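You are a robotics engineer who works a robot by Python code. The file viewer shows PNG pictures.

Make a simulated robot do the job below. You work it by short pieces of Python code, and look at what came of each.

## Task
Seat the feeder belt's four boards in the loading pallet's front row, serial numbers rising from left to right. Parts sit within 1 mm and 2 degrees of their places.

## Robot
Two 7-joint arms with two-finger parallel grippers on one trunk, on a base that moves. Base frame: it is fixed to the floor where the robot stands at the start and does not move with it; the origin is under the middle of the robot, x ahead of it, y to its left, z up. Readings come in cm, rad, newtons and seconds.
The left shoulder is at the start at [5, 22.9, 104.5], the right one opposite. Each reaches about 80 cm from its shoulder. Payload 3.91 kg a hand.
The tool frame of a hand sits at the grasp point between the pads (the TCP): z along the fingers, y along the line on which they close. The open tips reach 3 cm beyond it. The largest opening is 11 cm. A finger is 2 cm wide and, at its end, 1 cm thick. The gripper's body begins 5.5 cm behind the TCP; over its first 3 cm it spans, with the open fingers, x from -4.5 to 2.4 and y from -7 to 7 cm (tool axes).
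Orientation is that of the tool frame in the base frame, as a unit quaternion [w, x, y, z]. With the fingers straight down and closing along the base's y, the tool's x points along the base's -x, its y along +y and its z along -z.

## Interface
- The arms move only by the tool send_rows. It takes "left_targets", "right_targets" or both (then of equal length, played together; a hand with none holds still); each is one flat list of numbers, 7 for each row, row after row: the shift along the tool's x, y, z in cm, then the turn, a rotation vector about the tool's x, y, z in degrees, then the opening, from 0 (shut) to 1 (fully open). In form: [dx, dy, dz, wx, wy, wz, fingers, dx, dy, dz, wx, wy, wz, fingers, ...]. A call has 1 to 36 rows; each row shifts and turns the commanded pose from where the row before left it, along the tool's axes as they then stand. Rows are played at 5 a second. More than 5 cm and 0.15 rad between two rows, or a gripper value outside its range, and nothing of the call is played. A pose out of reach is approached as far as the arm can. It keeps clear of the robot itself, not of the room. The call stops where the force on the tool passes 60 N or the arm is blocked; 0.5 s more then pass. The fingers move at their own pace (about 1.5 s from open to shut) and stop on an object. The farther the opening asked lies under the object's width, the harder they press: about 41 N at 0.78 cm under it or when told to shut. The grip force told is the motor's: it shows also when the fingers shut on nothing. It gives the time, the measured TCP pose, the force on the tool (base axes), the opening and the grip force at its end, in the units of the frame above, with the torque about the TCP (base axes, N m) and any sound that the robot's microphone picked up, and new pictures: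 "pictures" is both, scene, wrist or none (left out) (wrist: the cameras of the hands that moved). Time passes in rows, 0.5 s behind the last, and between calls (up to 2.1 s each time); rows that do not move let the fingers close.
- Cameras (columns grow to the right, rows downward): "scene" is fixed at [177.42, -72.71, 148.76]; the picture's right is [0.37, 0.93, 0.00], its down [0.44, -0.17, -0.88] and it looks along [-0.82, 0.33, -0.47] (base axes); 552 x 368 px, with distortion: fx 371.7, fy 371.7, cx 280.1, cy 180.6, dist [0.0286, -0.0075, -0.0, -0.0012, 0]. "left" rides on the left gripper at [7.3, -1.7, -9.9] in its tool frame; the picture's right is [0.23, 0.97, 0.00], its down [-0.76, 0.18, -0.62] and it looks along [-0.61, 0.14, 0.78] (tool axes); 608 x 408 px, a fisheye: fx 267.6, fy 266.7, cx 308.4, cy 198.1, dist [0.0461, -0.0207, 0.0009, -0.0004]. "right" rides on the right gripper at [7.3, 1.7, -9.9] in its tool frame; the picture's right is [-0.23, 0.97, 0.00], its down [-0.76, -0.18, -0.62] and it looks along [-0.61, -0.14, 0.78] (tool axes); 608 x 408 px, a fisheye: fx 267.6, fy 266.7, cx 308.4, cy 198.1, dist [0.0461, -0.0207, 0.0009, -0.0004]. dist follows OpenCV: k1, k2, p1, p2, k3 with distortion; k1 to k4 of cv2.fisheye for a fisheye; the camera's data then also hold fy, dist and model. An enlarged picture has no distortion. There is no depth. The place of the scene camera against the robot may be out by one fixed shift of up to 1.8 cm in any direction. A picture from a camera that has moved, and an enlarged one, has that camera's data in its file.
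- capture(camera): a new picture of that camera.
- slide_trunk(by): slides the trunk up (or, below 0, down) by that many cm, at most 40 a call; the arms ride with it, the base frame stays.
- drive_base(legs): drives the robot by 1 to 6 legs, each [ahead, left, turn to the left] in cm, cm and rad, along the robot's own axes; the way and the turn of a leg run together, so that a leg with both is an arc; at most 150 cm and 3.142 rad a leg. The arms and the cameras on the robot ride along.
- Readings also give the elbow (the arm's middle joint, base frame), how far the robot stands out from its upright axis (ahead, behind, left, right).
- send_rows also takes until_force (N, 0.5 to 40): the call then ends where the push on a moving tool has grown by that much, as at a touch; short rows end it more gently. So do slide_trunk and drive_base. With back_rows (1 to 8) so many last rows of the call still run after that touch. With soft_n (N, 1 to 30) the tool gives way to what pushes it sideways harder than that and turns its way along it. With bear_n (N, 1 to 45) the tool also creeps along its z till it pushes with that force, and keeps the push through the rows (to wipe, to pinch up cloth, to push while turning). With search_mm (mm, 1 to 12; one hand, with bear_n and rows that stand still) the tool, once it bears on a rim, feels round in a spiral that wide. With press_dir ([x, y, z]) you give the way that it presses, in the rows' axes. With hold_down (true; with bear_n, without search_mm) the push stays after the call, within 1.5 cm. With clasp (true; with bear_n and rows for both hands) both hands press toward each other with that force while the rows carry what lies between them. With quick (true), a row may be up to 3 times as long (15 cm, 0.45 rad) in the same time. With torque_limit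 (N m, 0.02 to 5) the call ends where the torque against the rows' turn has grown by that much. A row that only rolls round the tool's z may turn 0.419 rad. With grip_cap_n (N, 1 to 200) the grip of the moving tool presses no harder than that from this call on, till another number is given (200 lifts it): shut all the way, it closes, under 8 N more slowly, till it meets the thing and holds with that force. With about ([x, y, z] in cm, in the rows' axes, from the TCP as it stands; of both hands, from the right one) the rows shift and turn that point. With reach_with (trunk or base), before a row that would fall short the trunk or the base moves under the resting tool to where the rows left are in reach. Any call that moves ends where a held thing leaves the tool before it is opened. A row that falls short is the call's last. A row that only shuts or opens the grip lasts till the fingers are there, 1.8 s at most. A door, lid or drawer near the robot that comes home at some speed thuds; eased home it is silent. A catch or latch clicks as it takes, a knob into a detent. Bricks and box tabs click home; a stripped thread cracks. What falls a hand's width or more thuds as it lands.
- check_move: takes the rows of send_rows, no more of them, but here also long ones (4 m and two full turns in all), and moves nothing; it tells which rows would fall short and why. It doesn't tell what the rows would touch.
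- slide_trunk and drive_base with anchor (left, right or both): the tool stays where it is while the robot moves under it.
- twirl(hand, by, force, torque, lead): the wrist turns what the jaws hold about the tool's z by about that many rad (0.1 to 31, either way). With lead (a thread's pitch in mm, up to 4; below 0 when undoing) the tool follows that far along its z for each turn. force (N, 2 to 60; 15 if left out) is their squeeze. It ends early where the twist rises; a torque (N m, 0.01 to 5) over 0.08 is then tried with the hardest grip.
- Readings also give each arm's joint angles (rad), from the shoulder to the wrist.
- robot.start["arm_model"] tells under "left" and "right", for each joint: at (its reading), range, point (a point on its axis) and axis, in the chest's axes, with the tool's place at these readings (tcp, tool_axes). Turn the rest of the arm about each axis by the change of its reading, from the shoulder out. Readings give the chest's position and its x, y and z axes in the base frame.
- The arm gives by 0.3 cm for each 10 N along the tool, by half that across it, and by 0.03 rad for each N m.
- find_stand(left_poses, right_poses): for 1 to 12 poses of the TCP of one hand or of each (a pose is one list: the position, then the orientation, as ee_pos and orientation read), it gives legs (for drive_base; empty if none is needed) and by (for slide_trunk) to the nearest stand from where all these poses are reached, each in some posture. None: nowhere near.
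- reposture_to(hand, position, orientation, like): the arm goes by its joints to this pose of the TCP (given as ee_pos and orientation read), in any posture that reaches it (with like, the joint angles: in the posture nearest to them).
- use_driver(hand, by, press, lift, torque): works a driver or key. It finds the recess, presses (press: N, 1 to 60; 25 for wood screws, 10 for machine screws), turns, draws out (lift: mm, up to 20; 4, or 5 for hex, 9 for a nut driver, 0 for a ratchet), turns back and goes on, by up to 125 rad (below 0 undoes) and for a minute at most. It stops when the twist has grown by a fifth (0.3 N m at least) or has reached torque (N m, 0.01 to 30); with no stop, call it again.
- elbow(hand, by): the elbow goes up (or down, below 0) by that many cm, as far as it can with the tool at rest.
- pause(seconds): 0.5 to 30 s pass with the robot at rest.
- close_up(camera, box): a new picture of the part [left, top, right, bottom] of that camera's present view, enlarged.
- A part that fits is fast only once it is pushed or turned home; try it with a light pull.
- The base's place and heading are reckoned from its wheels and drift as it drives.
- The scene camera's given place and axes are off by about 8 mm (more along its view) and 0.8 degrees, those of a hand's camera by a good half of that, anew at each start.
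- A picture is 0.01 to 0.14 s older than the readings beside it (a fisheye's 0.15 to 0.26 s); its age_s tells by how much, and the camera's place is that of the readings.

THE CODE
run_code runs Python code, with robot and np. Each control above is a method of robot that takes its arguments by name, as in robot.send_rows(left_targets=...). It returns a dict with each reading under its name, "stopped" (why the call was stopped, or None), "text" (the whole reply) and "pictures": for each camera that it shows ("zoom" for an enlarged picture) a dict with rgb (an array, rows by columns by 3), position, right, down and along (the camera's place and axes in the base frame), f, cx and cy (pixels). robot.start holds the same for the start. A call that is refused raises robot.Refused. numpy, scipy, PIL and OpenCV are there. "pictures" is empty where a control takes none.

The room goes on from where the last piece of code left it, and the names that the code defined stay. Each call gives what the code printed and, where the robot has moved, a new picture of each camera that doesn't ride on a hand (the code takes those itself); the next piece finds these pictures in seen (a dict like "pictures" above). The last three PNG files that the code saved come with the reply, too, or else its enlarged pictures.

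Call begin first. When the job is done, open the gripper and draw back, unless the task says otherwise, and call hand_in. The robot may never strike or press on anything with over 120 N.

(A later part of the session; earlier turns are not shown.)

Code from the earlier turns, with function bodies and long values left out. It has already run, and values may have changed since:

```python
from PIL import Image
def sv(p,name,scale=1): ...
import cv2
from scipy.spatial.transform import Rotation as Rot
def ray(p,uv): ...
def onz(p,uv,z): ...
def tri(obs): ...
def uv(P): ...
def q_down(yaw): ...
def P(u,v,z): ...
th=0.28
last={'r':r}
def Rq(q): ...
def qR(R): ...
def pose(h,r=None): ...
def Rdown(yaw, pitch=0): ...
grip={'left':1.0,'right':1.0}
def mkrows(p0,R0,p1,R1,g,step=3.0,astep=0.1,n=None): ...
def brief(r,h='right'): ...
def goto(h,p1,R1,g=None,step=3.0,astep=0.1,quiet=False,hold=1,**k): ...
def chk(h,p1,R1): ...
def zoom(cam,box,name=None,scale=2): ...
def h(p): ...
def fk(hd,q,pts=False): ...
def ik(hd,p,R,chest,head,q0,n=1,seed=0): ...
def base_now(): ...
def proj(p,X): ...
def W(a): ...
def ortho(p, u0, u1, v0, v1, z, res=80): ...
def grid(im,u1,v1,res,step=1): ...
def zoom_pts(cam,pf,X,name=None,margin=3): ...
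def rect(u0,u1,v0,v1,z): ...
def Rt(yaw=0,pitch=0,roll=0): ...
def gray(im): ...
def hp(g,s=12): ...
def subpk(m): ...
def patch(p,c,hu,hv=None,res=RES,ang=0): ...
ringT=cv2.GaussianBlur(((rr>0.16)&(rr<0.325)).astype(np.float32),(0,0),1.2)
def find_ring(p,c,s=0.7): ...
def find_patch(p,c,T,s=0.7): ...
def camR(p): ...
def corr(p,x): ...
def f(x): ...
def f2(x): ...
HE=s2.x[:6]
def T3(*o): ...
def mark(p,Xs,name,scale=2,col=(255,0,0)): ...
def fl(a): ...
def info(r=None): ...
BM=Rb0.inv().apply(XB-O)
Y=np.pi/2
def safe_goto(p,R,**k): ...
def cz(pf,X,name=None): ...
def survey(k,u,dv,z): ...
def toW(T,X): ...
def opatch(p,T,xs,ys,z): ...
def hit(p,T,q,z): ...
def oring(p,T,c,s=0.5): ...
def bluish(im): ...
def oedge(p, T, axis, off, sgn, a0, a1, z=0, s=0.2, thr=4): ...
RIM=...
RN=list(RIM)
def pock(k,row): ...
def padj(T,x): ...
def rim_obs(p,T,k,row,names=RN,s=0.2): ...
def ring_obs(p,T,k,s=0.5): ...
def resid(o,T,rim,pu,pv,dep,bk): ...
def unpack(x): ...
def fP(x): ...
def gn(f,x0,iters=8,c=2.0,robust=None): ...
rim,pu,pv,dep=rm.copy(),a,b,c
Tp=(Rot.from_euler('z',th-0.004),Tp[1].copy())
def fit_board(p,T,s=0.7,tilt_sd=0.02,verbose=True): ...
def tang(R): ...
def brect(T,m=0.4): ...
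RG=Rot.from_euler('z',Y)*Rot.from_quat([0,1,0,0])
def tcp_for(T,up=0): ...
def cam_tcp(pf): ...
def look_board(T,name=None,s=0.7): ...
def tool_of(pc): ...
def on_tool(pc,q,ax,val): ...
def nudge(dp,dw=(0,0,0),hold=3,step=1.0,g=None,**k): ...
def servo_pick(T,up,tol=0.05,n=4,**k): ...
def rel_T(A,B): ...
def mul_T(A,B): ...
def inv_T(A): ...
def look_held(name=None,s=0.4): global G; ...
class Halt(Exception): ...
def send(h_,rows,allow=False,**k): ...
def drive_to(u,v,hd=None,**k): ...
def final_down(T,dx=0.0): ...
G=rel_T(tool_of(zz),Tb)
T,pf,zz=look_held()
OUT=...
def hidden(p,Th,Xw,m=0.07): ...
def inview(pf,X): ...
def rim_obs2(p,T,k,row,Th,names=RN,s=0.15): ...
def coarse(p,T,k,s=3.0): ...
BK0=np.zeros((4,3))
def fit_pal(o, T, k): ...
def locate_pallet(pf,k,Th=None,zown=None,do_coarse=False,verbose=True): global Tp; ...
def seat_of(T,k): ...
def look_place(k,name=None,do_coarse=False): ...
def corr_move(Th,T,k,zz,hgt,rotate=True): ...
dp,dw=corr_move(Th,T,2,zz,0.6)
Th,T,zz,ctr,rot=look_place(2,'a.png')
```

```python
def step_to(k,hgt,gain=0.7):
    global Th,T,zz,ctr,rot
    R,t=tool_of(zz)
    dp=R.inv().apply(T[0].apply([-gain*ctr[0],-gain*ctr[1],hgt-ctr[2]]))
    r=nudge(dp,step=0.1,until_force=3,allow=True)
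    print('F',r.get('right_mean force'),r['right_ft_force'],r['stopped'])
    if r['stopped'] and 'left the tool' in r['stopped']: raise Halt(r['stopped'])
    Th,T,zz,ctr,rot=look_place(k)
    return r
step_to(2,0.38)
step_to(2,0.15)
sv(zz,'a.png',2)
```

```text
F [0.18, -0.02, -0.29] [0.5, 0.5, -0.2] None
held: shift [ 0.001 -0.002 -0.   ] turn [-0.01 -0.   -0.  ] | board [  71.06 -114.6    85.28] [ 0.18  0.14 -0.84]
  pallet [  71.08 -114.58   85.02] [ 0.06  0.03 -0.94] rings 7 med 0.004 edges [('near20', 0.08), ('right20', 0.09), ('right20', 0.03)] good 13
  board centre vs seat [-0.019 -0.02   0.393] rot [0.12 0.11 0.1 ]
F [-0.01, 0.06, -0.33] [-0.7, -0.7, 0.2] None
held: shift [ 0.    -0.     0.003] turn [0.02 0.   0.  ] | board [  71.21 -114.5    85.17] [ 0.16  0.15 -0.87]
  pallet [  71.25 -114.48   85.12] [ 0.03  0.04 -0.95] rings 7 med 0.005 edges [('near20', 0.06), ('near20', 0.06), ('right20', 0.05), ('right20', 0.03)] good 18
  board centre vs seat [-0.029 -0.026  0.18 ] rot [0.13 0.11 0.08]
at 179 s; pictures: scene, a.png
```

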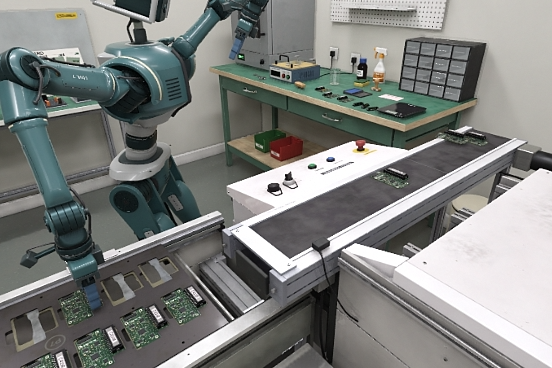

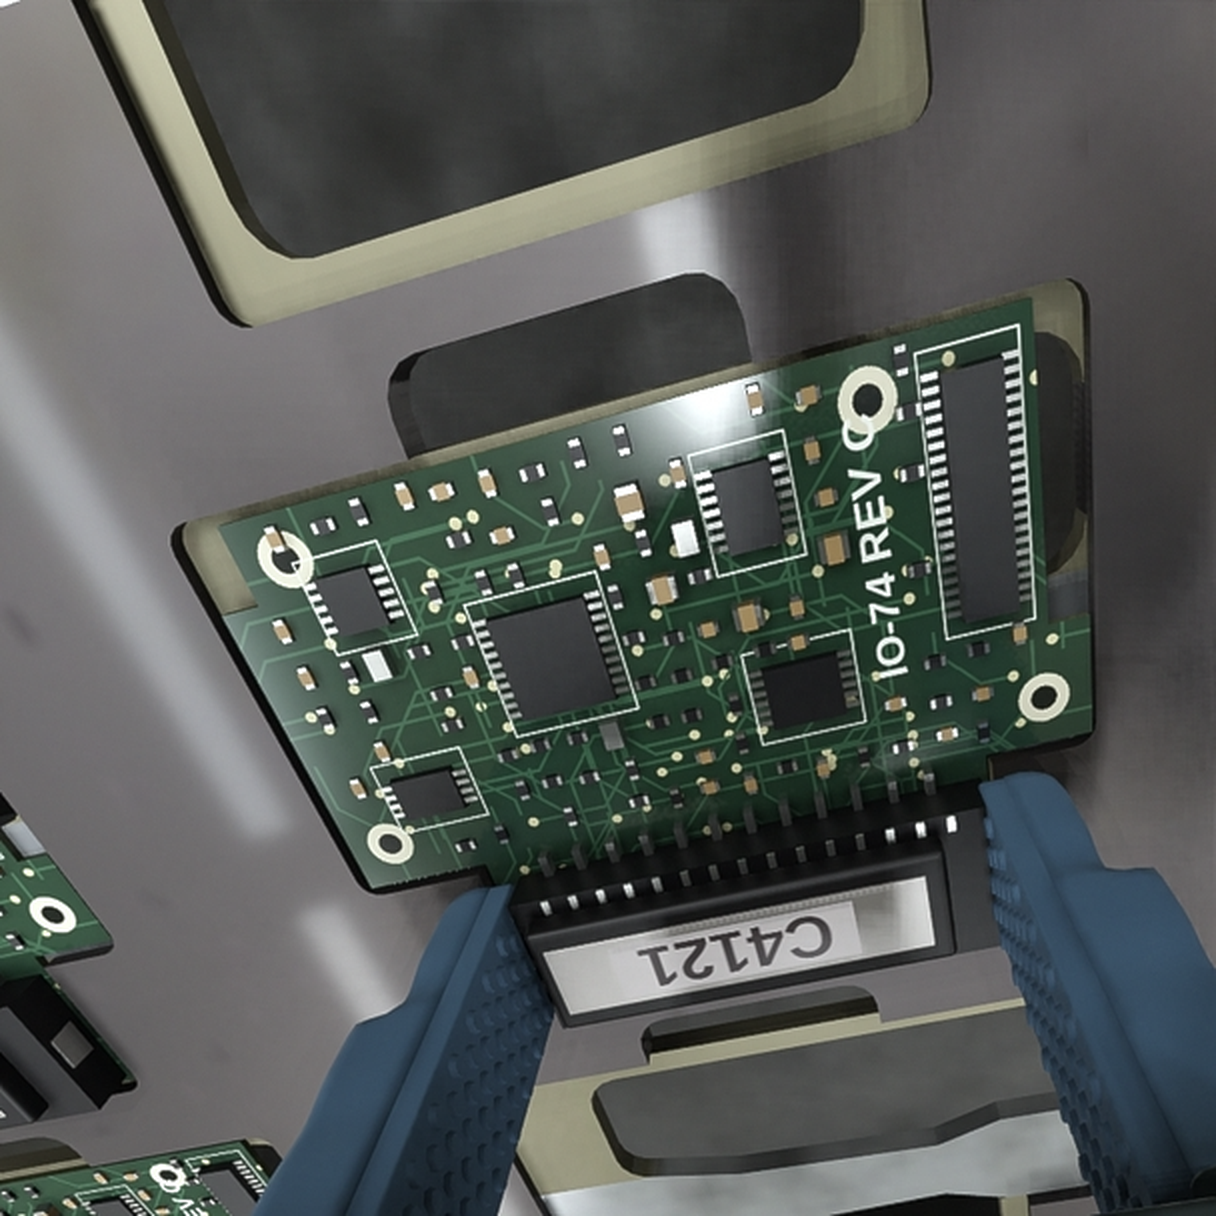

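```python
r=step_to(2,-0.02,gain=0.8)
r=robot.pause(seconds=1);last['r']=r;brief(r)
```

```text
F [0.06, -0.03, 1.41] [0.2, -0.1, 1.4] None
held: shift [-0.001  0.002 -0.003] turn [-0.02  0.   -0.  ] | board [  71.22 -114.64   85.01] [ 0.05  0.02 -0.83]
  pallet [  71.23 -114.59   85.21] [ 0.1   0.12 -0.95] rings 7 med 0.004 edges [('near20', 0.06), ('near20', 0.07)] good 15
  board centre vs seat [-0.008 -0.049 -0.058] rot [-0.05 -0.1   0.12]
right t 181.5 uvz [  70.83 -114.56   88.22] rot err [-0.04  0.25 89.07] F [0.3, -0.1, 2.4] [0.46, -0.11, 1.55] T [-0.04, -0.11, 0.02] w 6.48 gf 23.2 stop None
at 182 s; pictures: scene, 318_zoom.png, 319_zoom.png, 320_zoom.png
```

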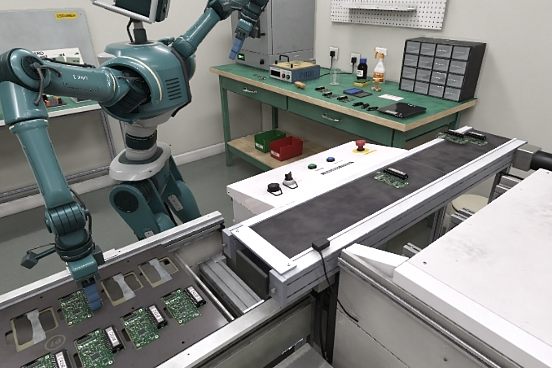

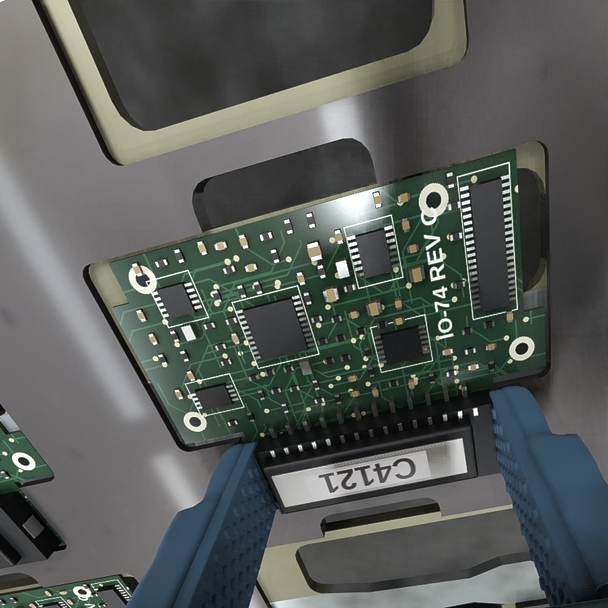

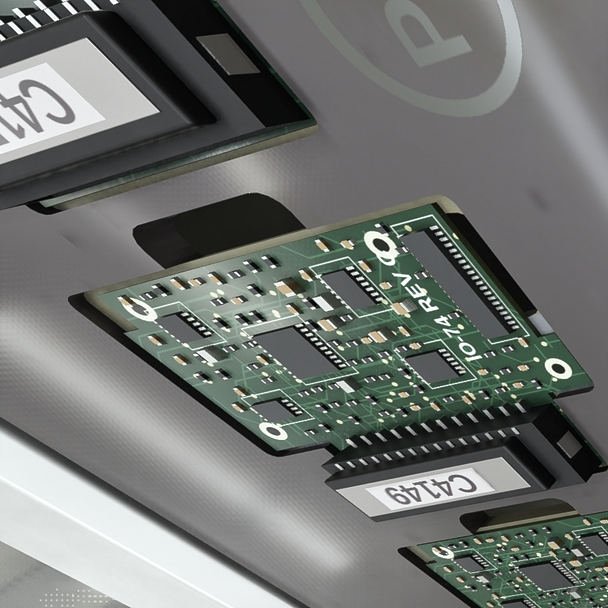

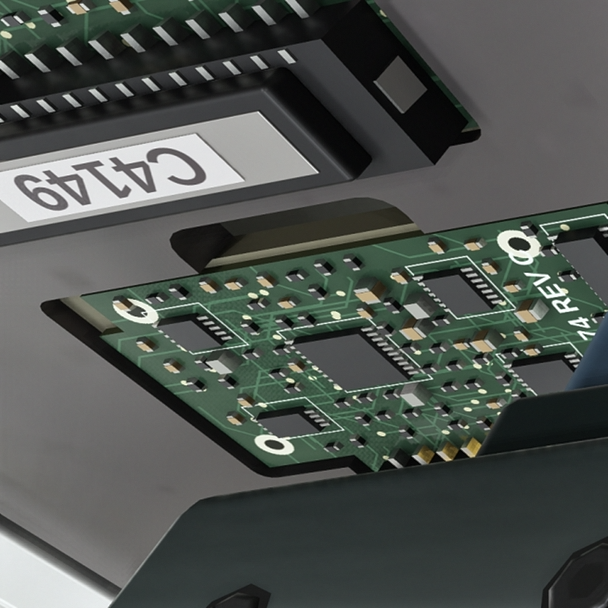

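```python
Th,T,zz,ctr,rot=look_place(2)
if abs(ctr[:2]).max()>0.03:
    R,t=tool_of(zz)
    r=nudge(R.inv().apply(T[0].apply([-ctr[0]*0.7,-ctr[1]*0.7,0.05])),hold=4);brief(r)
    Th,T,zz,ctr,rot=look_place(2)
sv(zz,'a.png',2)
```

```text
held: shift [ 0.001 -0.002  0.   ] turn [-0.02  0.   -0.  ] | board [  71.21 -114.64   85.01] [ 0.04  0.03 -0.81]
  pallet [  71.23 -114.59   85.21] [ 0.1   0.11 -0.94] rings 7 med 0.003 edges [('near20', 0.07), ('near20', 0.07)] good 15
  board centre vs seat [-0.013 -0.049 -0.055] rot [-0.06 -0.08  0.13]
right t 182.6 uvz [  71.02 -114.56   88.16] rot err [ 0.23  0.16 89.07] F [-0.1, -0.9, 1.0] [-0.28, 0.0, 0.79] T [-0.04, -0.05, 0.02] w 6.48 gf 23.4 stop None
held: shift [ 0.    -0.     0.002] turn [ 0.02  0.   -0.  ] | board [  71.25 -114.57   85.09] [ 0.18  0.02 -0.94]
  pallet [  71.23 -114.58   85.25] [ 0.14 -0.04 -1.  ] rings 7 med 0.004 edges [('near20', 0.06), ('near20', 0.06), ('right20', 0.02), ('right20', 0.02)] good 18
  board centre vs seat [ 0.026  0.007 -0.026] rot [0.04 0.06 0.07]
at 183 s; pictures: scene, a.png
```

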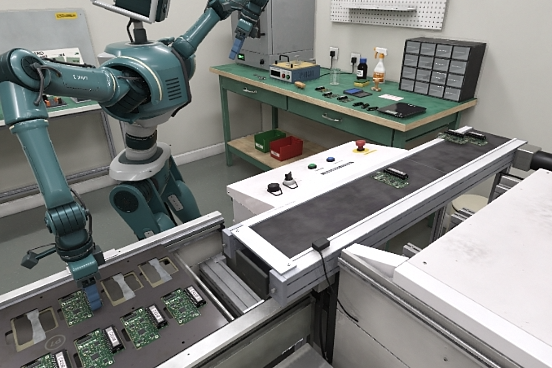

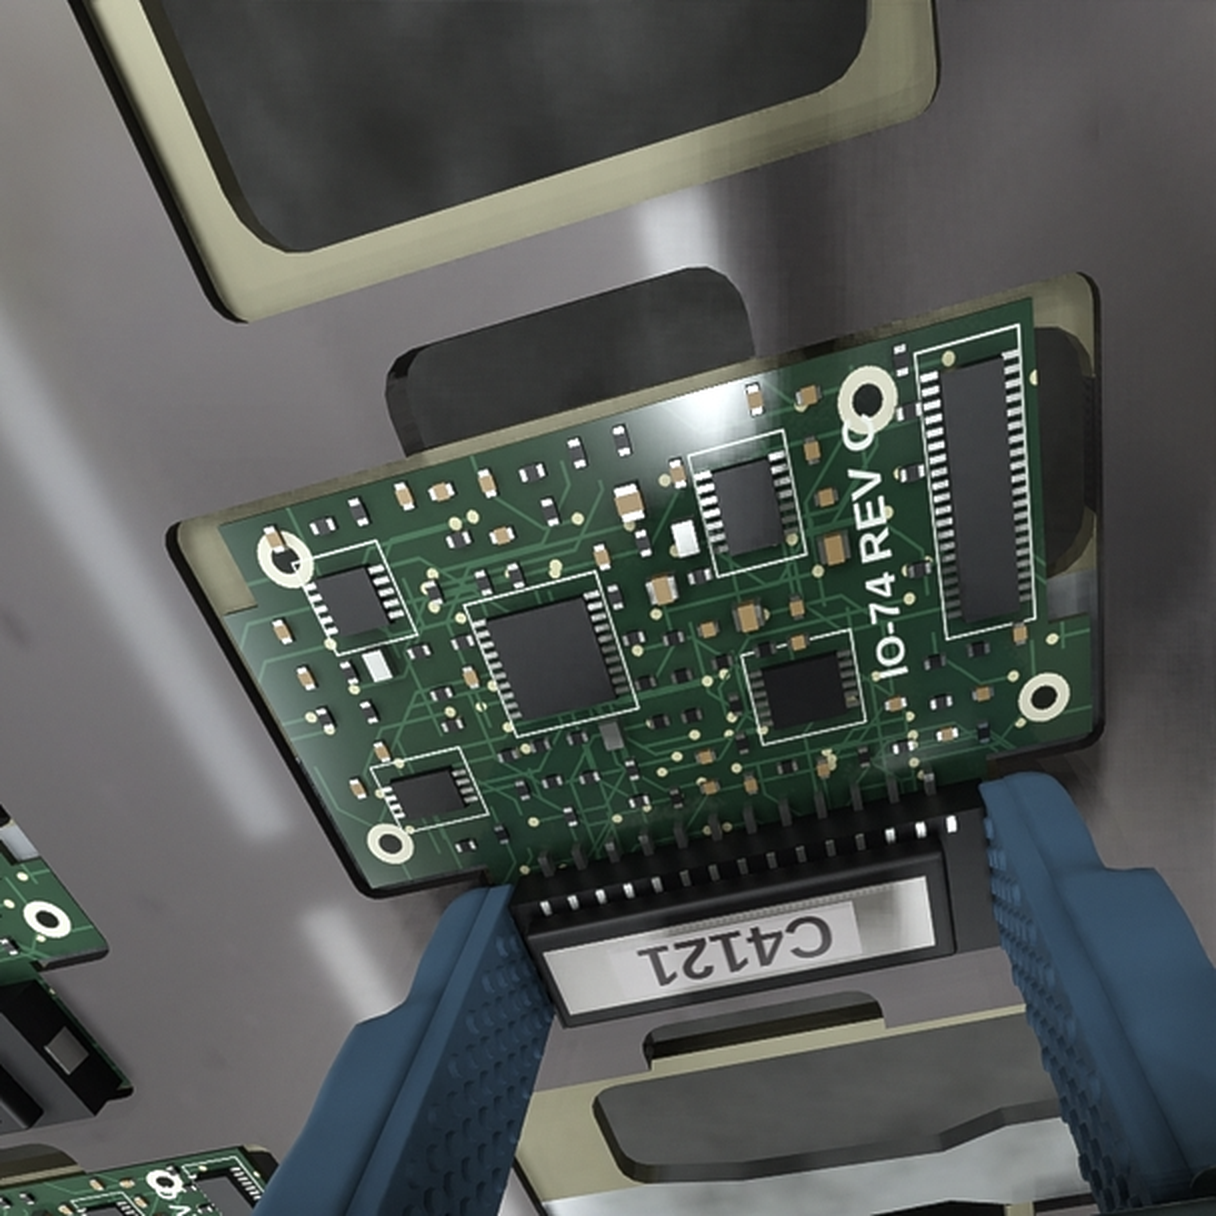

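```python
def look_seated(k,name=None):
    pf=corr(robot.capture(camera='right')['pictures']['right'],HE)
    zz=cz(pf,brect(seat_of(Tp,k),0.8),name)
    Th=fit_board(zz,seat_of(Tp,k),0.5,verbose=False)
    T=locate_pallet(pf,k,Th,zz)
    d=rel_T(seat_of(T,k),Th);ctr=toW(d,[0,-2.5,0])-[0,-2.5,0]
    print('SEAT',k,'centre',ctr.round(3),'rot',np.degrees(d[0].as_rotvec()).round(2))
    return Th,T,zz
def release():
    rows=[]
    for w in (6.3,6.6,6.9,7.2,7.5,7.5,7.5): rows+=[0,0,0,0,0,0,w/11]
    grip['right']=7.5/11
    r=send('right',rows);brief(r)
release()
look_seated(2)
r=nudge([0,0,-2],step=0.4,hold=0);r=nudge([0,0,-3],step=1.5)
Th,T,zz=look_seated(2,'a.png')
```

```text
right t 184.6 uvz [  71.03 -114.56   88.16] rot err [-0.02  0.13 89.07] F [-0.2, 0.1, 0.2] [0.15, -0.02, 0.12] T [0.05, 0.01, 0.03] w 7.48 gf 0.0 stop None
  pallet [  71.22 -114.58   85.26] [ 0.14 -0.02 -1.01] rings 7 med 0.005 edges [('near20', 0.06), ('near20', 0.06), ('right20', 0.14), ('right20', 0.02)] good 18
SEAT 2 centre [ 0.051  0.015 -0.06 ] rot [-0.11 -0.19  0.03]
  pallet [  71.17 -114.61   85.27] [ 0.14  0.06 -1.02] rings 10 med 0.002 edges [('near20', 0.07), ('near20', 0.08), ('right20', 0.14), ('right20', 0.03), ('right20', 0.02)] good 19
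SEAT 2 centre [ 0.064  0.021 -0.096] rot [-0.17 -0.29  0.04]
at 187 s; pictures: scene, a.png
```

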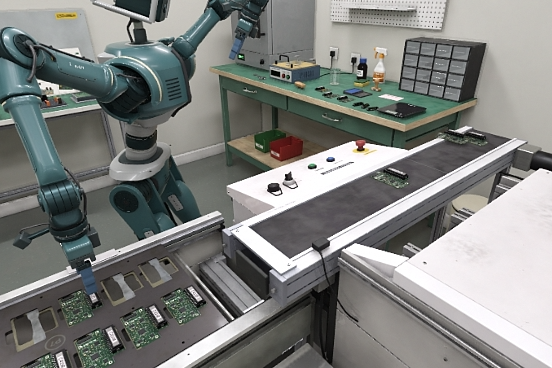

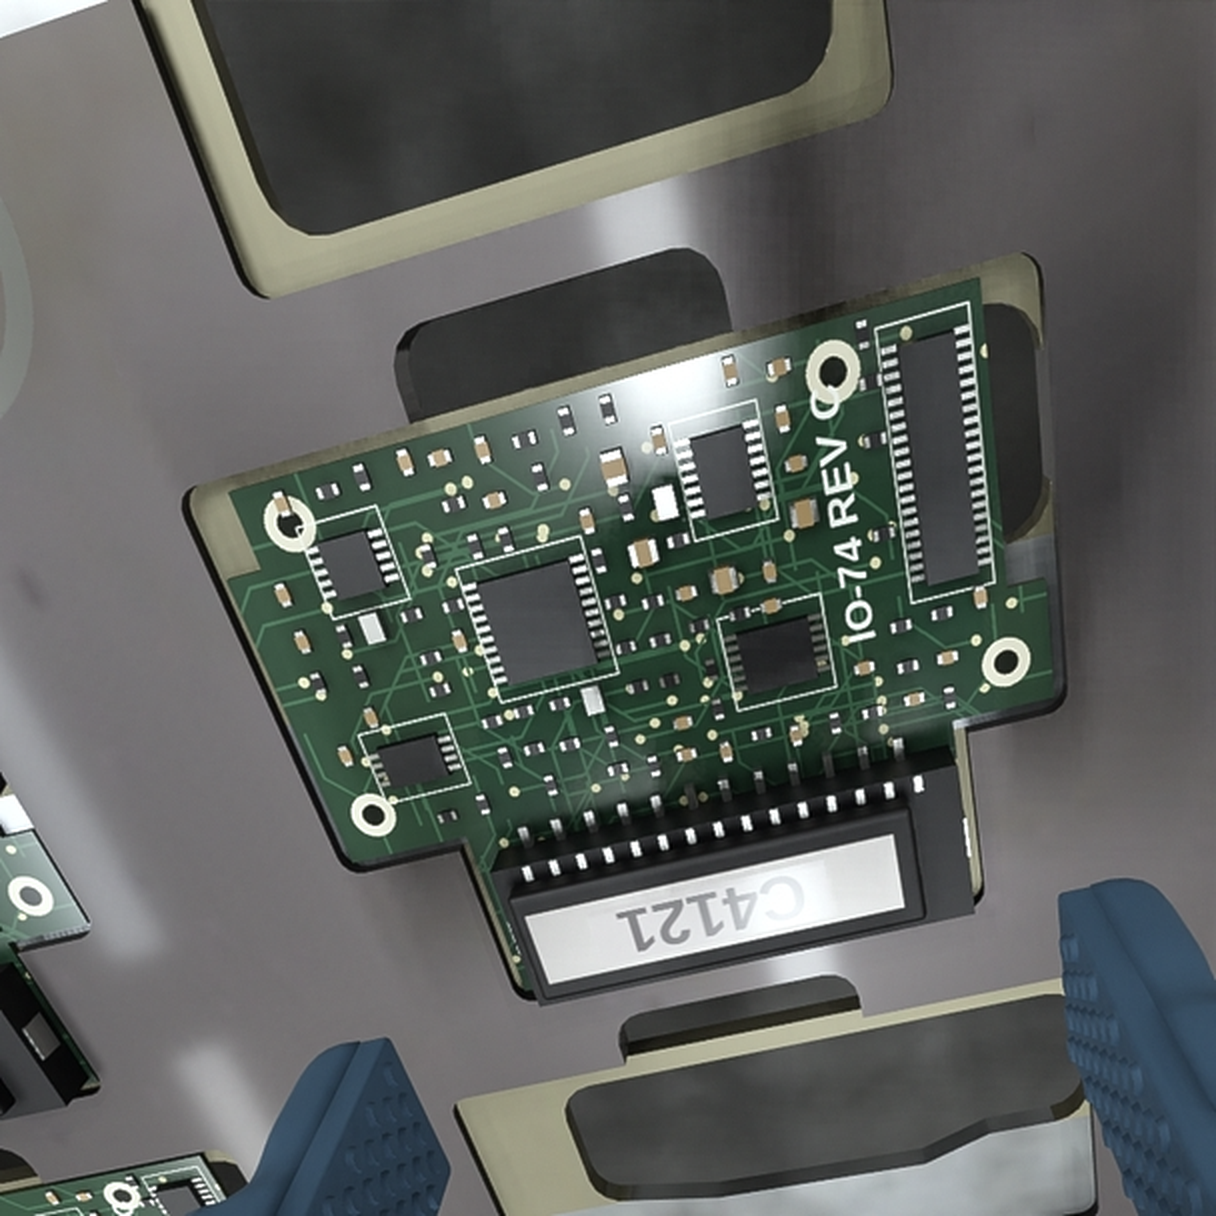

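```python
def grab(k,ks=None):
    global Tp
    pf=corr(robot.capture(camera='right')['pictures']['right'],HE)
    zz=cz(pf,brect(seat_of(Tp,k),0.8))
    Th=fit_board(zz,seat_of(Tp,k),0.6,verbose=False,tilt_sd=0.002)
    # start from the board, which lies within 1.5 mm of its seat
    T=(Tp[0],Tp[1]+(Th[1]-seat_of(Tp,k)[1]))
    zb_=cz(pf,toW(T,np.vstack([pock(k,1)+BM[:4]+[a,b,0] for a in(-.9,.9) for b in(-.9,.9)])))
    ob=[]
    for j in range(4):
        q,sc=oring(zz,Th,BM[j],0.2)
        if sc>0.45: ob.append((zz,q,j))
    for it,s_ in enumerate((0.22,0.1)):
        o=ring_obs(zb_,T,k,0.4 if it==0 else 0.2)+rim_obs2(zz,T,k,0,None,s=s_)+rim_obs2(zb_,T,k,1,None,['near','far'],s=s_)
        T=fit_pal(o,T,k)
    return dict(o=o,ob=ob,T=T,zz=zz,k=k)
def solve_seat(vs,verbose=True):
    k=vs[0]['k']
    def parts(x):
        B=(Rot.from_rotvec(x[3:6]),pock(k,0)+[0,0,dep]+x[:3]);out=[]
        for i,v in enumerate(vs):
            c=toW(v['T'],pock(k,0));d=x[6+6*i:12+6*i];R=Rot.from_rotvec(d[3:]);T=(R*v['T'][0],c+d[:3]+R.apply(v['T'][1]-c))
            Tb_=mul_T(T,B)
            out.append((resid(v['o'],T,rim,pu,pv,dep,BK0),np.concatenate([(hit(p,Tb_,q,0)[0]-BM[j])[:2]*2 for p,q,j in v['ob']])))
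        return out
    f=lambda x:np.concatenate([np.r_[a,b] for a,b in parts(x)]+[x[3:5]*0.008/0.02])/0.008
    x=gn(f,np.zeros(6+6*len(vs)),iters=7,c=1.5)
    B=(Rot.from_rotvec(x[3:6]),x[:3]);ctr=toW(B,[0,-2.5,0])-[0,-2.5,0]
    if verbose:
        print('MULTI seat',k,'centre',ctr.round(3),'rot',np.degrees(x[3:6]).round(2),[(len(a),int((abs(a)>0.025).sum()),round(float(np.median(abs(a))),4),round(float(abs(b).max()/2),4)) for a,b in parts(x)])
    return ctr,np.degrees(x[3:6])
def multi(k,offs=((0,0,8.5),(6,2,9),(-3,1,9.5))):
    vs=[]
    for o_ in offs:
        S_=seat_of(Tp,k);r=safe_goto(toW(S_,o_),S_[0]*RG,hold=4,step=2.5,quiet=True);vs.append(grab(k))
    return vs,solve_seat(vs)
vs,res=multi(2,((0,0,8.5),(6,2,9),(-3,1,9.5),(3,-3,8)))
for v in vs: solve_seat([v])
def oview(v,name,res=90):
    k=v['k'];c=pock(k,0);xs=c[0]+6.2-np.arange(int(12.4*res))/res;ys=c[1]+2.2-np.arange(int(9.6*res))/res
    Image.fromarray(opatch(v['zz'],v['T'],xs,ys,0)[0]).save(name)
oview(vs[1],'a.png');oview(vs[2],'b.png')
```

```text
MULTI seat 2 centre [ 0.015 -0.008  0.004] rot [-0.08 -0.03  0.14] [(32, 4, 0.0033, 0.0054), (31, 3, 0.0051, 0.0057), (30, 4, 0.0059, 0.0033), (30, 2, 0.0042, 0.007)]
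MULTI seat 2 centre [ 0.014 -0.008  0.007] rot [-0.12 -0.08  0.12] [(32, 4, 0.0033, 0.0045)]
MULTI seat 2 centre [ 0.014 -0.008  0.009] rot [-0.   -0.12  0.13] [(31, 3, 0.0046, 0.0053)]
MULTI seat 2 centre [ 0.028 -0.01   0.003] rot [0.19 0.34 0.24] [(30, 2, 0.0061, 0.002)]
MULTI seat 2 centre [ 0.014 -0.014  0.009] rot [-0.07  0.    0.16] [(30, 2, 0.0043, 0.0054)]
at 193 s; pictures: scene, a.png, b.png
```

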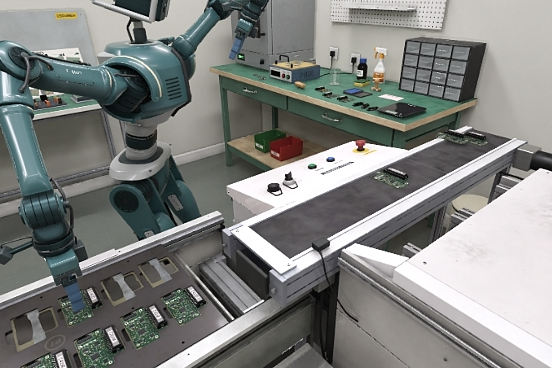

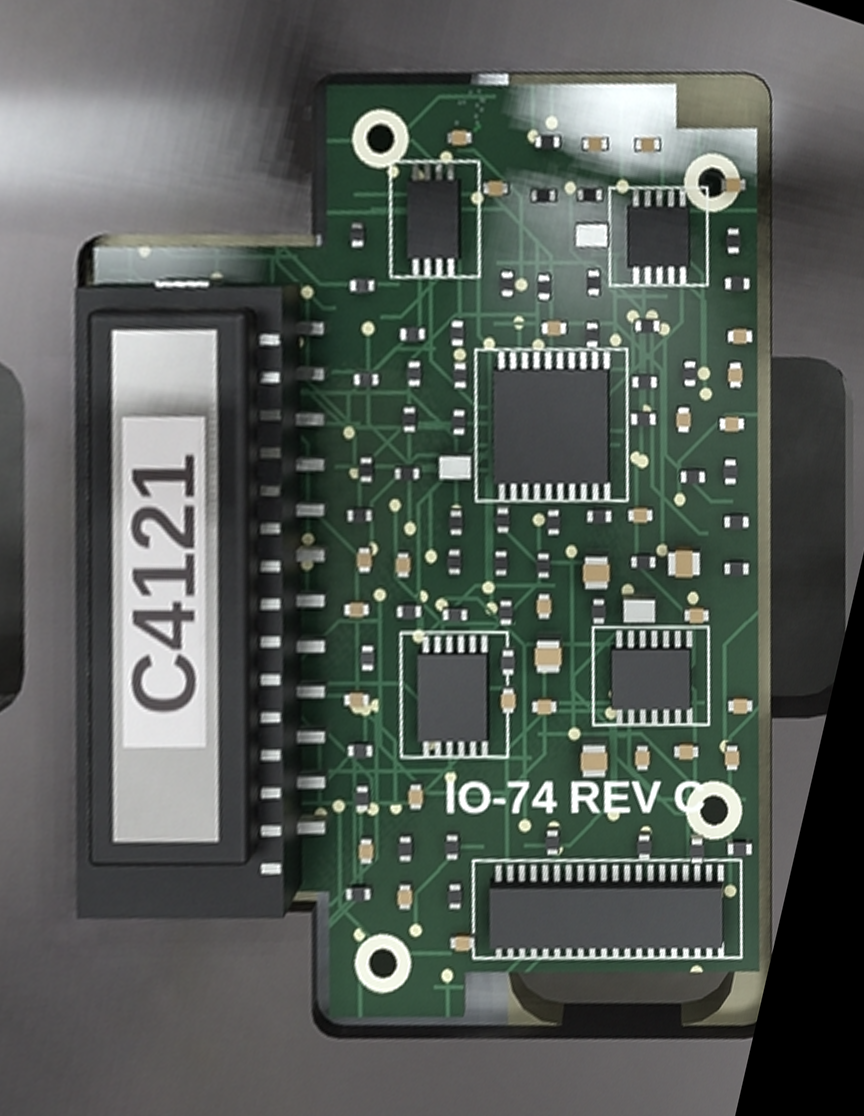

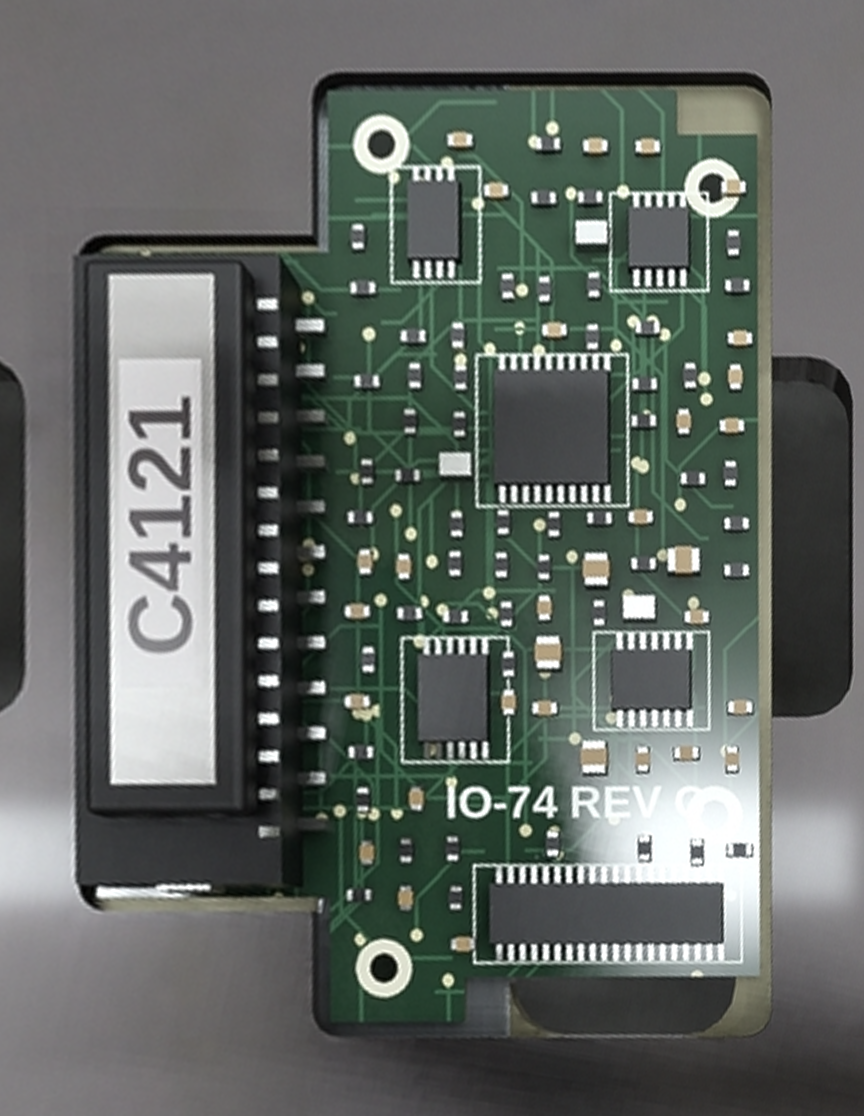

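```python
S_=seat_of(Tp,2);r=safe_goto(toW(S_,[9,1,12]),S_[0]*RG,hold=4,step=2.5,pictures='wrist')
pf=corr(r['pictures']['right'],HE);T=Tp;o=[];zs_={}
for kk in range(4):
    zs_[kk]=cz(pf,toW(T,np.vstack([pock(kk,1)+BM[:4]+[a,b,0] for a in(-.9,.9) for b in(-.9,.9)])))
    o+=ring_obs(zs_[kk],T,kk,0.5)
print([(a[3],a[5]) for a in o])
x=gn(lambda x:resid(o,padj(T,x),rim,pu,x[6],dep,BK0)/0.008,np.r_[np.zeros(6),pv],iters=7,c=1.5)
print(x[6],resid(o,padj(T,x),rim,pu,x[6],dep,BK0)/2)
k2=toW(Tp,pock(2,0));pv=x[6];Tp=padj(T,x)
S_=seat_of(Tp,2);r=safe_goto(toW(S_,[0,0,6]),S_[0]*RG,hold=4,step=2.5)
Th,T,zz=look_seated(2)
```

```text
right t 194.5 uvz [  80.11 -113.76   97.07] rot err [-0.   -0.   88.82] F [0.2, -0.6, -0.1] [-0.25, 0.03, 0.08] T [0.01, 0.04, -0.01] w 7.48 gf 0.1 stop None
[(0, 0), (0, 1), (0, 2), (0, 3), (1, 0), (1, 1), (1, 3), (2, 0), (2, 1), (2, 2), (2, 3), (3, 0), (3, 2)]
9.209148809299723 [-0.001 -0.001 -0.004  0.008 -0.001  0.002  0.001 -0.004  0.003 -0.006  0.001  0.004 -0.001 -0.011  0.001  0.    -0.002  0.009  0.001 -0.    -0.001
 -0.002  0.     0.001  0.001 -0.001]
right t 196.4 uvz [  71.22 -114.47   91.17] rot err [-0.   -0.   88.82] F [0.3, -0.9, -0.2] [-0.07, 0.29, 0.06] T [-0.01, 0.0, 0.03] w 7.48 gf 0.2 stop None
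  pallet [  71.26 -114.66   85.09] [-0.05 -0.03 -1.17] rings 7 med 0.002 edges [('right20', 0.12), ('near21', 0.05)] good 21
SEAT 2 centre [ 0.015 -0.005  0.   ] rot [-0.09 -0.1   0.11]
at 196 s; pictures: scene, 376_zoom.png, 377_zoom.png, 378_zoom.png
```

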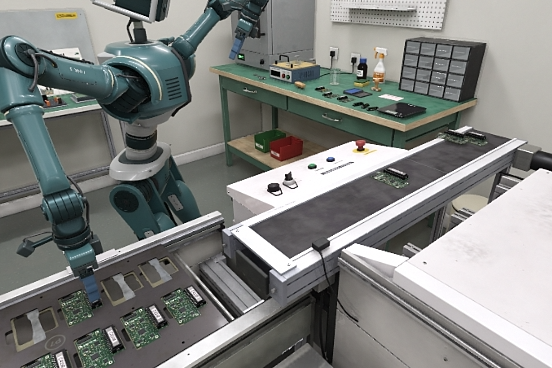

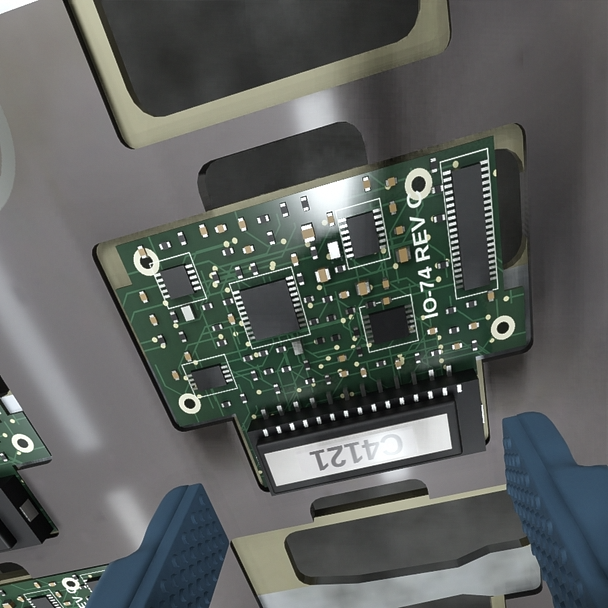

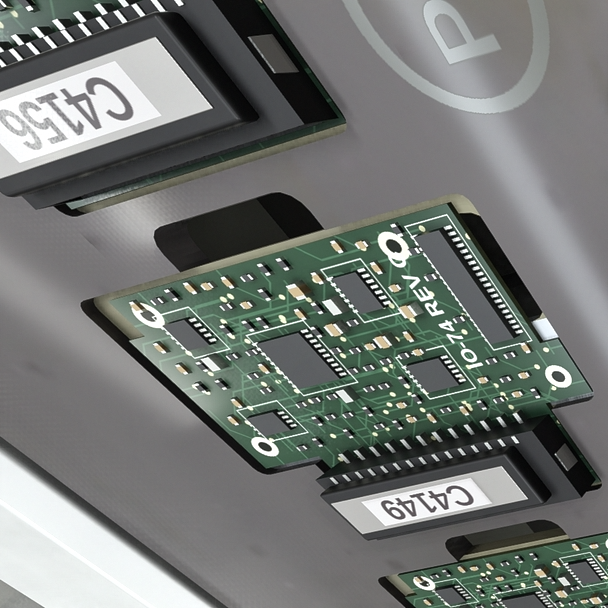

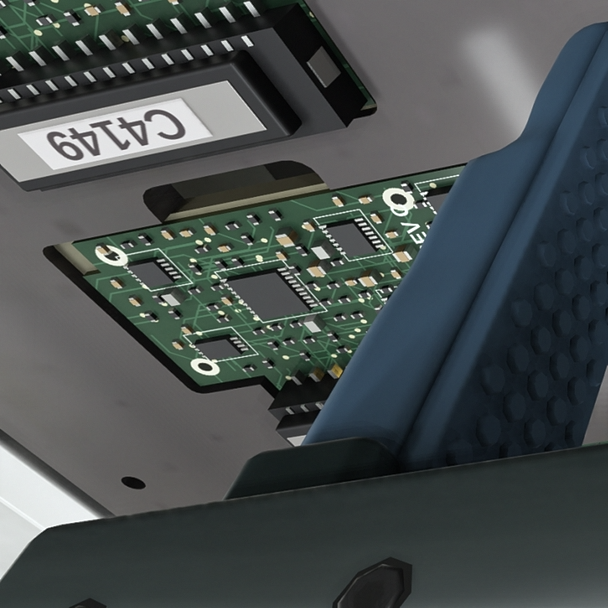

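```python
def leave_pallet():
    p,R=pose('right');c=uv(p)
    safe_goto(P(c[0]+2,min(c[1]+3,-100),100),Rt(Y),quiet=True)
    safe_goto(P(82,-98,111),Rt(Y),quiet=True)
    safe_goto(P(94,-84,112),Rt(Y));info()
leave_pallet()
drive_to(21.3,-32,until_force=15)
r=safe_goto(P(96,-36,111),Rt(Y),hold=3,pictures='wrist');info()
pf=corr(r['pictures']['right'],HE);sv(pf,'a.png',2)
zz=cz(pf,rect(89,105,-42,-28,101))
grid(ortho(zz,88,106,-44,-27,101.04,60),106,-27,60).save('b.png')
```

```text
right t 201.6 uvz [ 94.2  -84.07 111.99] rot err [ 0.32  0.43 89.64] F [-0.1, 0.1, -0.6] None T [0.02, -0.03, -0.01] w 7.48 gf 0.0 stop None
q [-0.56, 2.215, -0.024, 1.138, -0.759, 1.288, 2.049] elbow [ 67.5 -96.2 138. ] chest [ 21.05 -77.01 123.37]
base [ 21.1  -32.37 123.52] 0.853 None [48.6, 29.5, 48.2, 65.4] 211.0
right t 212.1 uvz [ 95.92 -36.22 111.21] rot err [-0.09 -0.27 89.9 ] F [1.2, 0.4, 0.9] [-0.01, 0.09, 0.14] T [-0.01, -0.02, 0.01] w 7.48 gf 0.1 stop None
q [-0.726, 2.267, 0.07, 1.025, -0.7, 1.279, 2.039] elbow [ 69.2 -48.5 137.3] chest [ 21.1  -32.33 123.52]
at 212 s; pictures: scene, a.png, b.png
```

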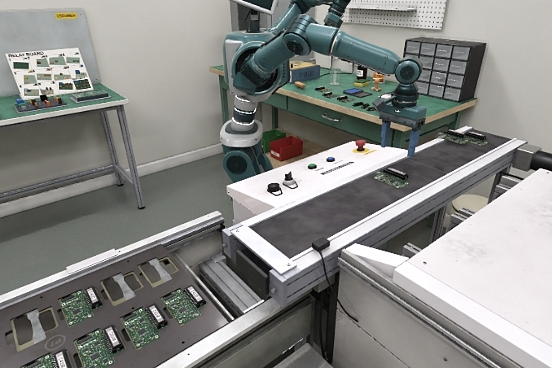

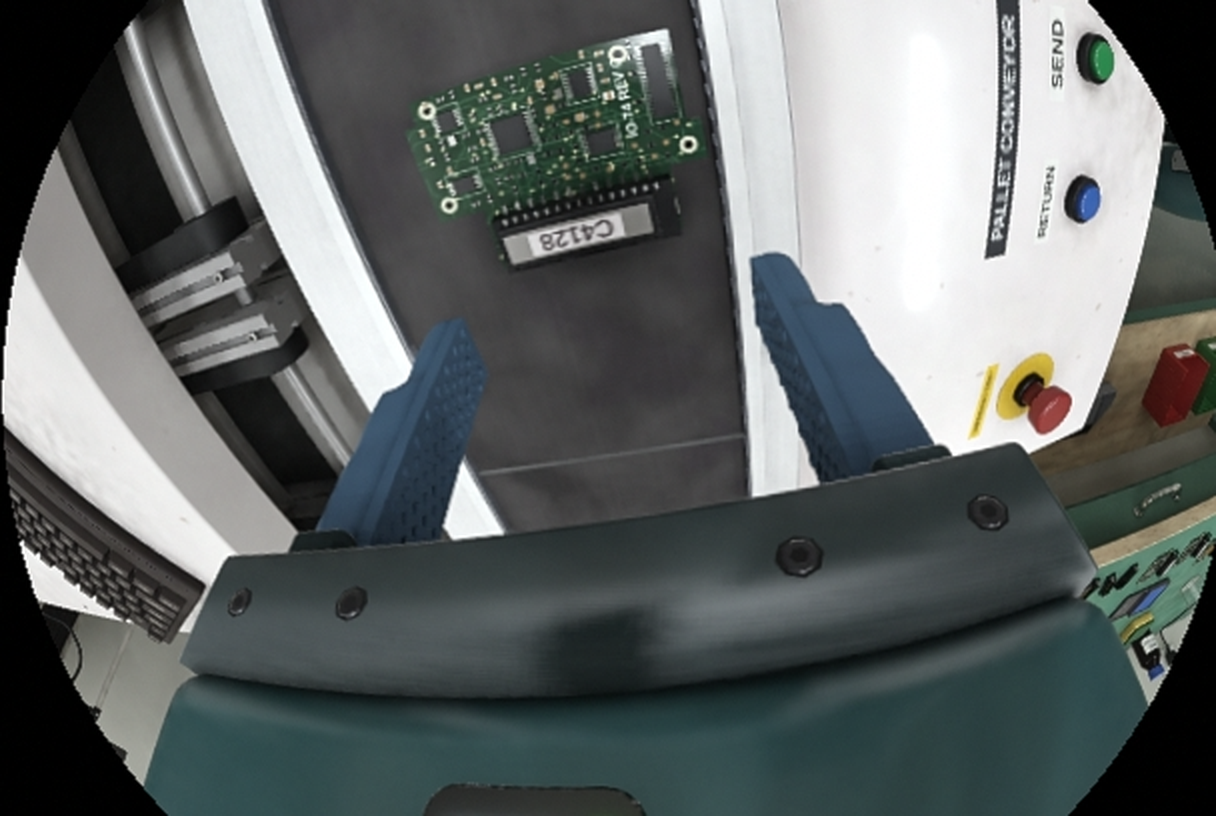

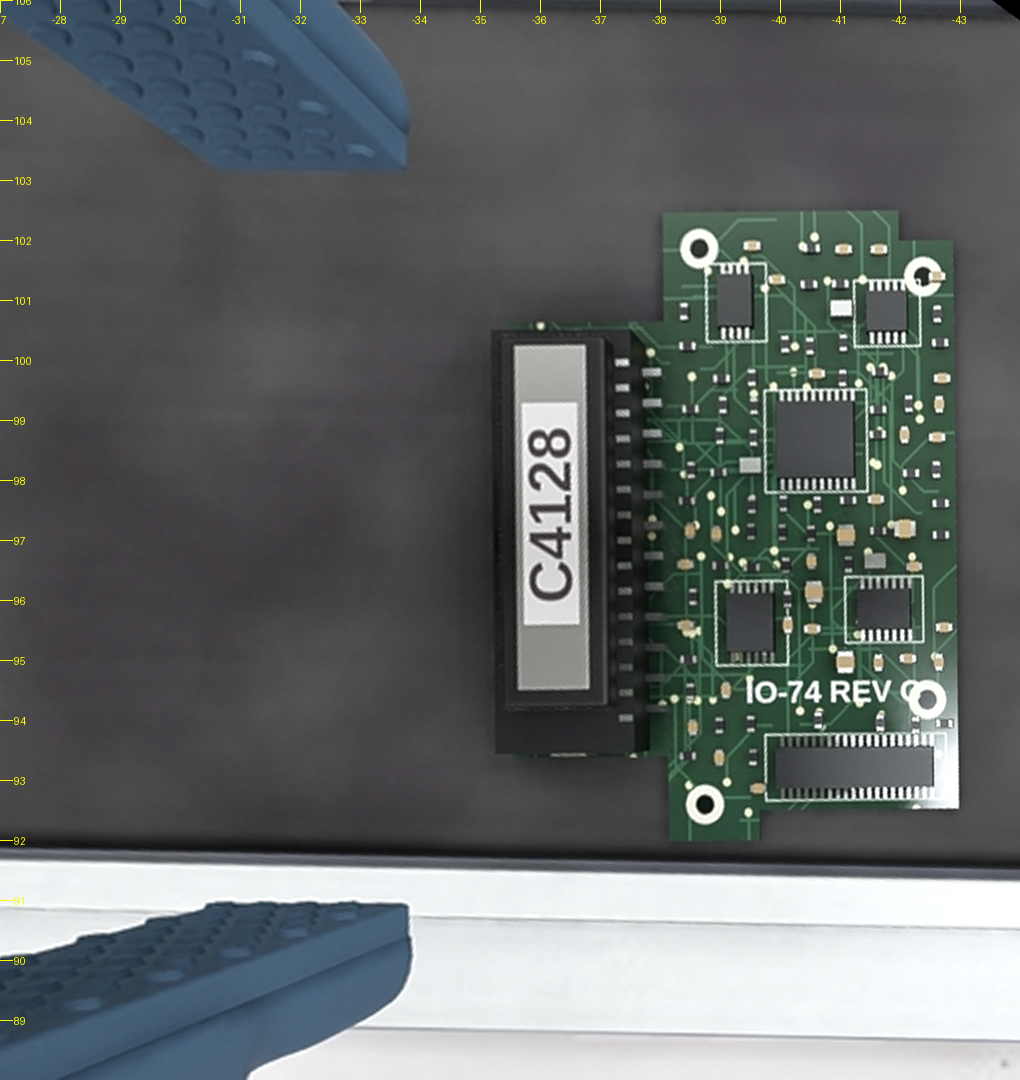

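```python
def approach(Tb,g=7.4):
    safe_goto(*tcp_for(Tb,2.2),g=g/11,hold=3,step=1.5,quiet=True)
    Tb,zz=servo_pick(Tb,1.6,n=3)
    r=nudge([0,0,1.1],step=0.3,until_force=4)
    Tb,zz=final_down(Tb,0.02);brief(last['r'])
    return Tb,zz
def take(Tb):
    global G
    grip['right']=0.0;r=send('right',[0,0,0,0,0,0,0.0]*6,grip_cap_n=25);brief(r)
    Tb,zz,rel,rr_=look_board(Tb);G=rel_T(tool_of(zz),Tb)
    assert 6.3<r['right_width']<6.7
    r=nudge([0,-0.15,-0.3],step=0.15,hold=0);r=nudge([0,-0.2,-1.0],step=0.3);brief(r)
    return look_held('a.png')
Tb=fit_board(zz,(Rot.from_euler('z',th+0.01),P(97.2,-36.7,101.04)),tilt_sd=0.003)
Tb,zz=approach(Tb)
T,pf,zz=take(Tb)
```

```text
board [ 97.157 -36.712 101.094] [-0.09 -0.19  0.53] n 4 res 0.0031
board [ 97.087 -36.506 101.15 ] [-0.01 -0.19  0.55] n 4 res 0.0032
  tcp in board frame [-0.215  0.213  5.177] rot [ 0.16 -0.03 -0.04]
board [ 97.198 -36.515 101.109] [-0.04 -0.14  0.49] n 4 res 0.0040
  tcp in board frame [-0.234 -0.029  4.707] rot [-0.21  0.23 -0.02]
board [ 97.142 -36.647 100.998] [-0.14 -0.1   0.52] n 4 res 0.0036
  tcp in board frame [-0.243 -0.049  3.626] rot [-0.19  0.27 -0.01]
board [ 97.096 -36.582 101.189] [-0.03 -0.1   0.52] n 4 res 0.0033
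  tcp in board frame [-0.173  0.023  3.113] rot [-0.22  0.28 -0.01]
right t 217.7 uvz [ 96.91 -36.6  104.11] rot err [-0.16  0.23 90.38] F [-0.2, 1.0, 0.3] [0.38, -0.34, 0.0] T [0.0, -0.01, -0.03] w 7.48 gf 0.0 stop None
right t 219.7 uvz [ 96.9  -36.58 104.13] rot err [-0.16  0.23 90.38] F [-0.3, 0.4, 0.4] [0.15, -0.09, 0.06] T [0.02, 0.04, 0.01] w 6.48 gf 22.3 stop None
board [ 97.15  -36.587 101.186] [-0.02 -0.09  0.45] n 4 res 0.0029
  tcp in board frame [-0.229  0.039  3.137] rot [-0.23  0.29  0.06]
right t 222.0 uvz [ 97.19 -36.68 105.33] rot err [-0.16  0.23 90.38] F [0.2, -0.7, 0.0] [0.01, 0.01, -0.19] T [-0.01, 0.0, 0.04] w 6.48 gf 22.5 stop None
held: shift [-0.001  0.001  0.001] turn [-0.03 -0.01 -0.  ] | board [ 97.57 -36.74 102.29] [-0.13 -0.22  0.46]
at 222 s; pictures: scene, a.png
```

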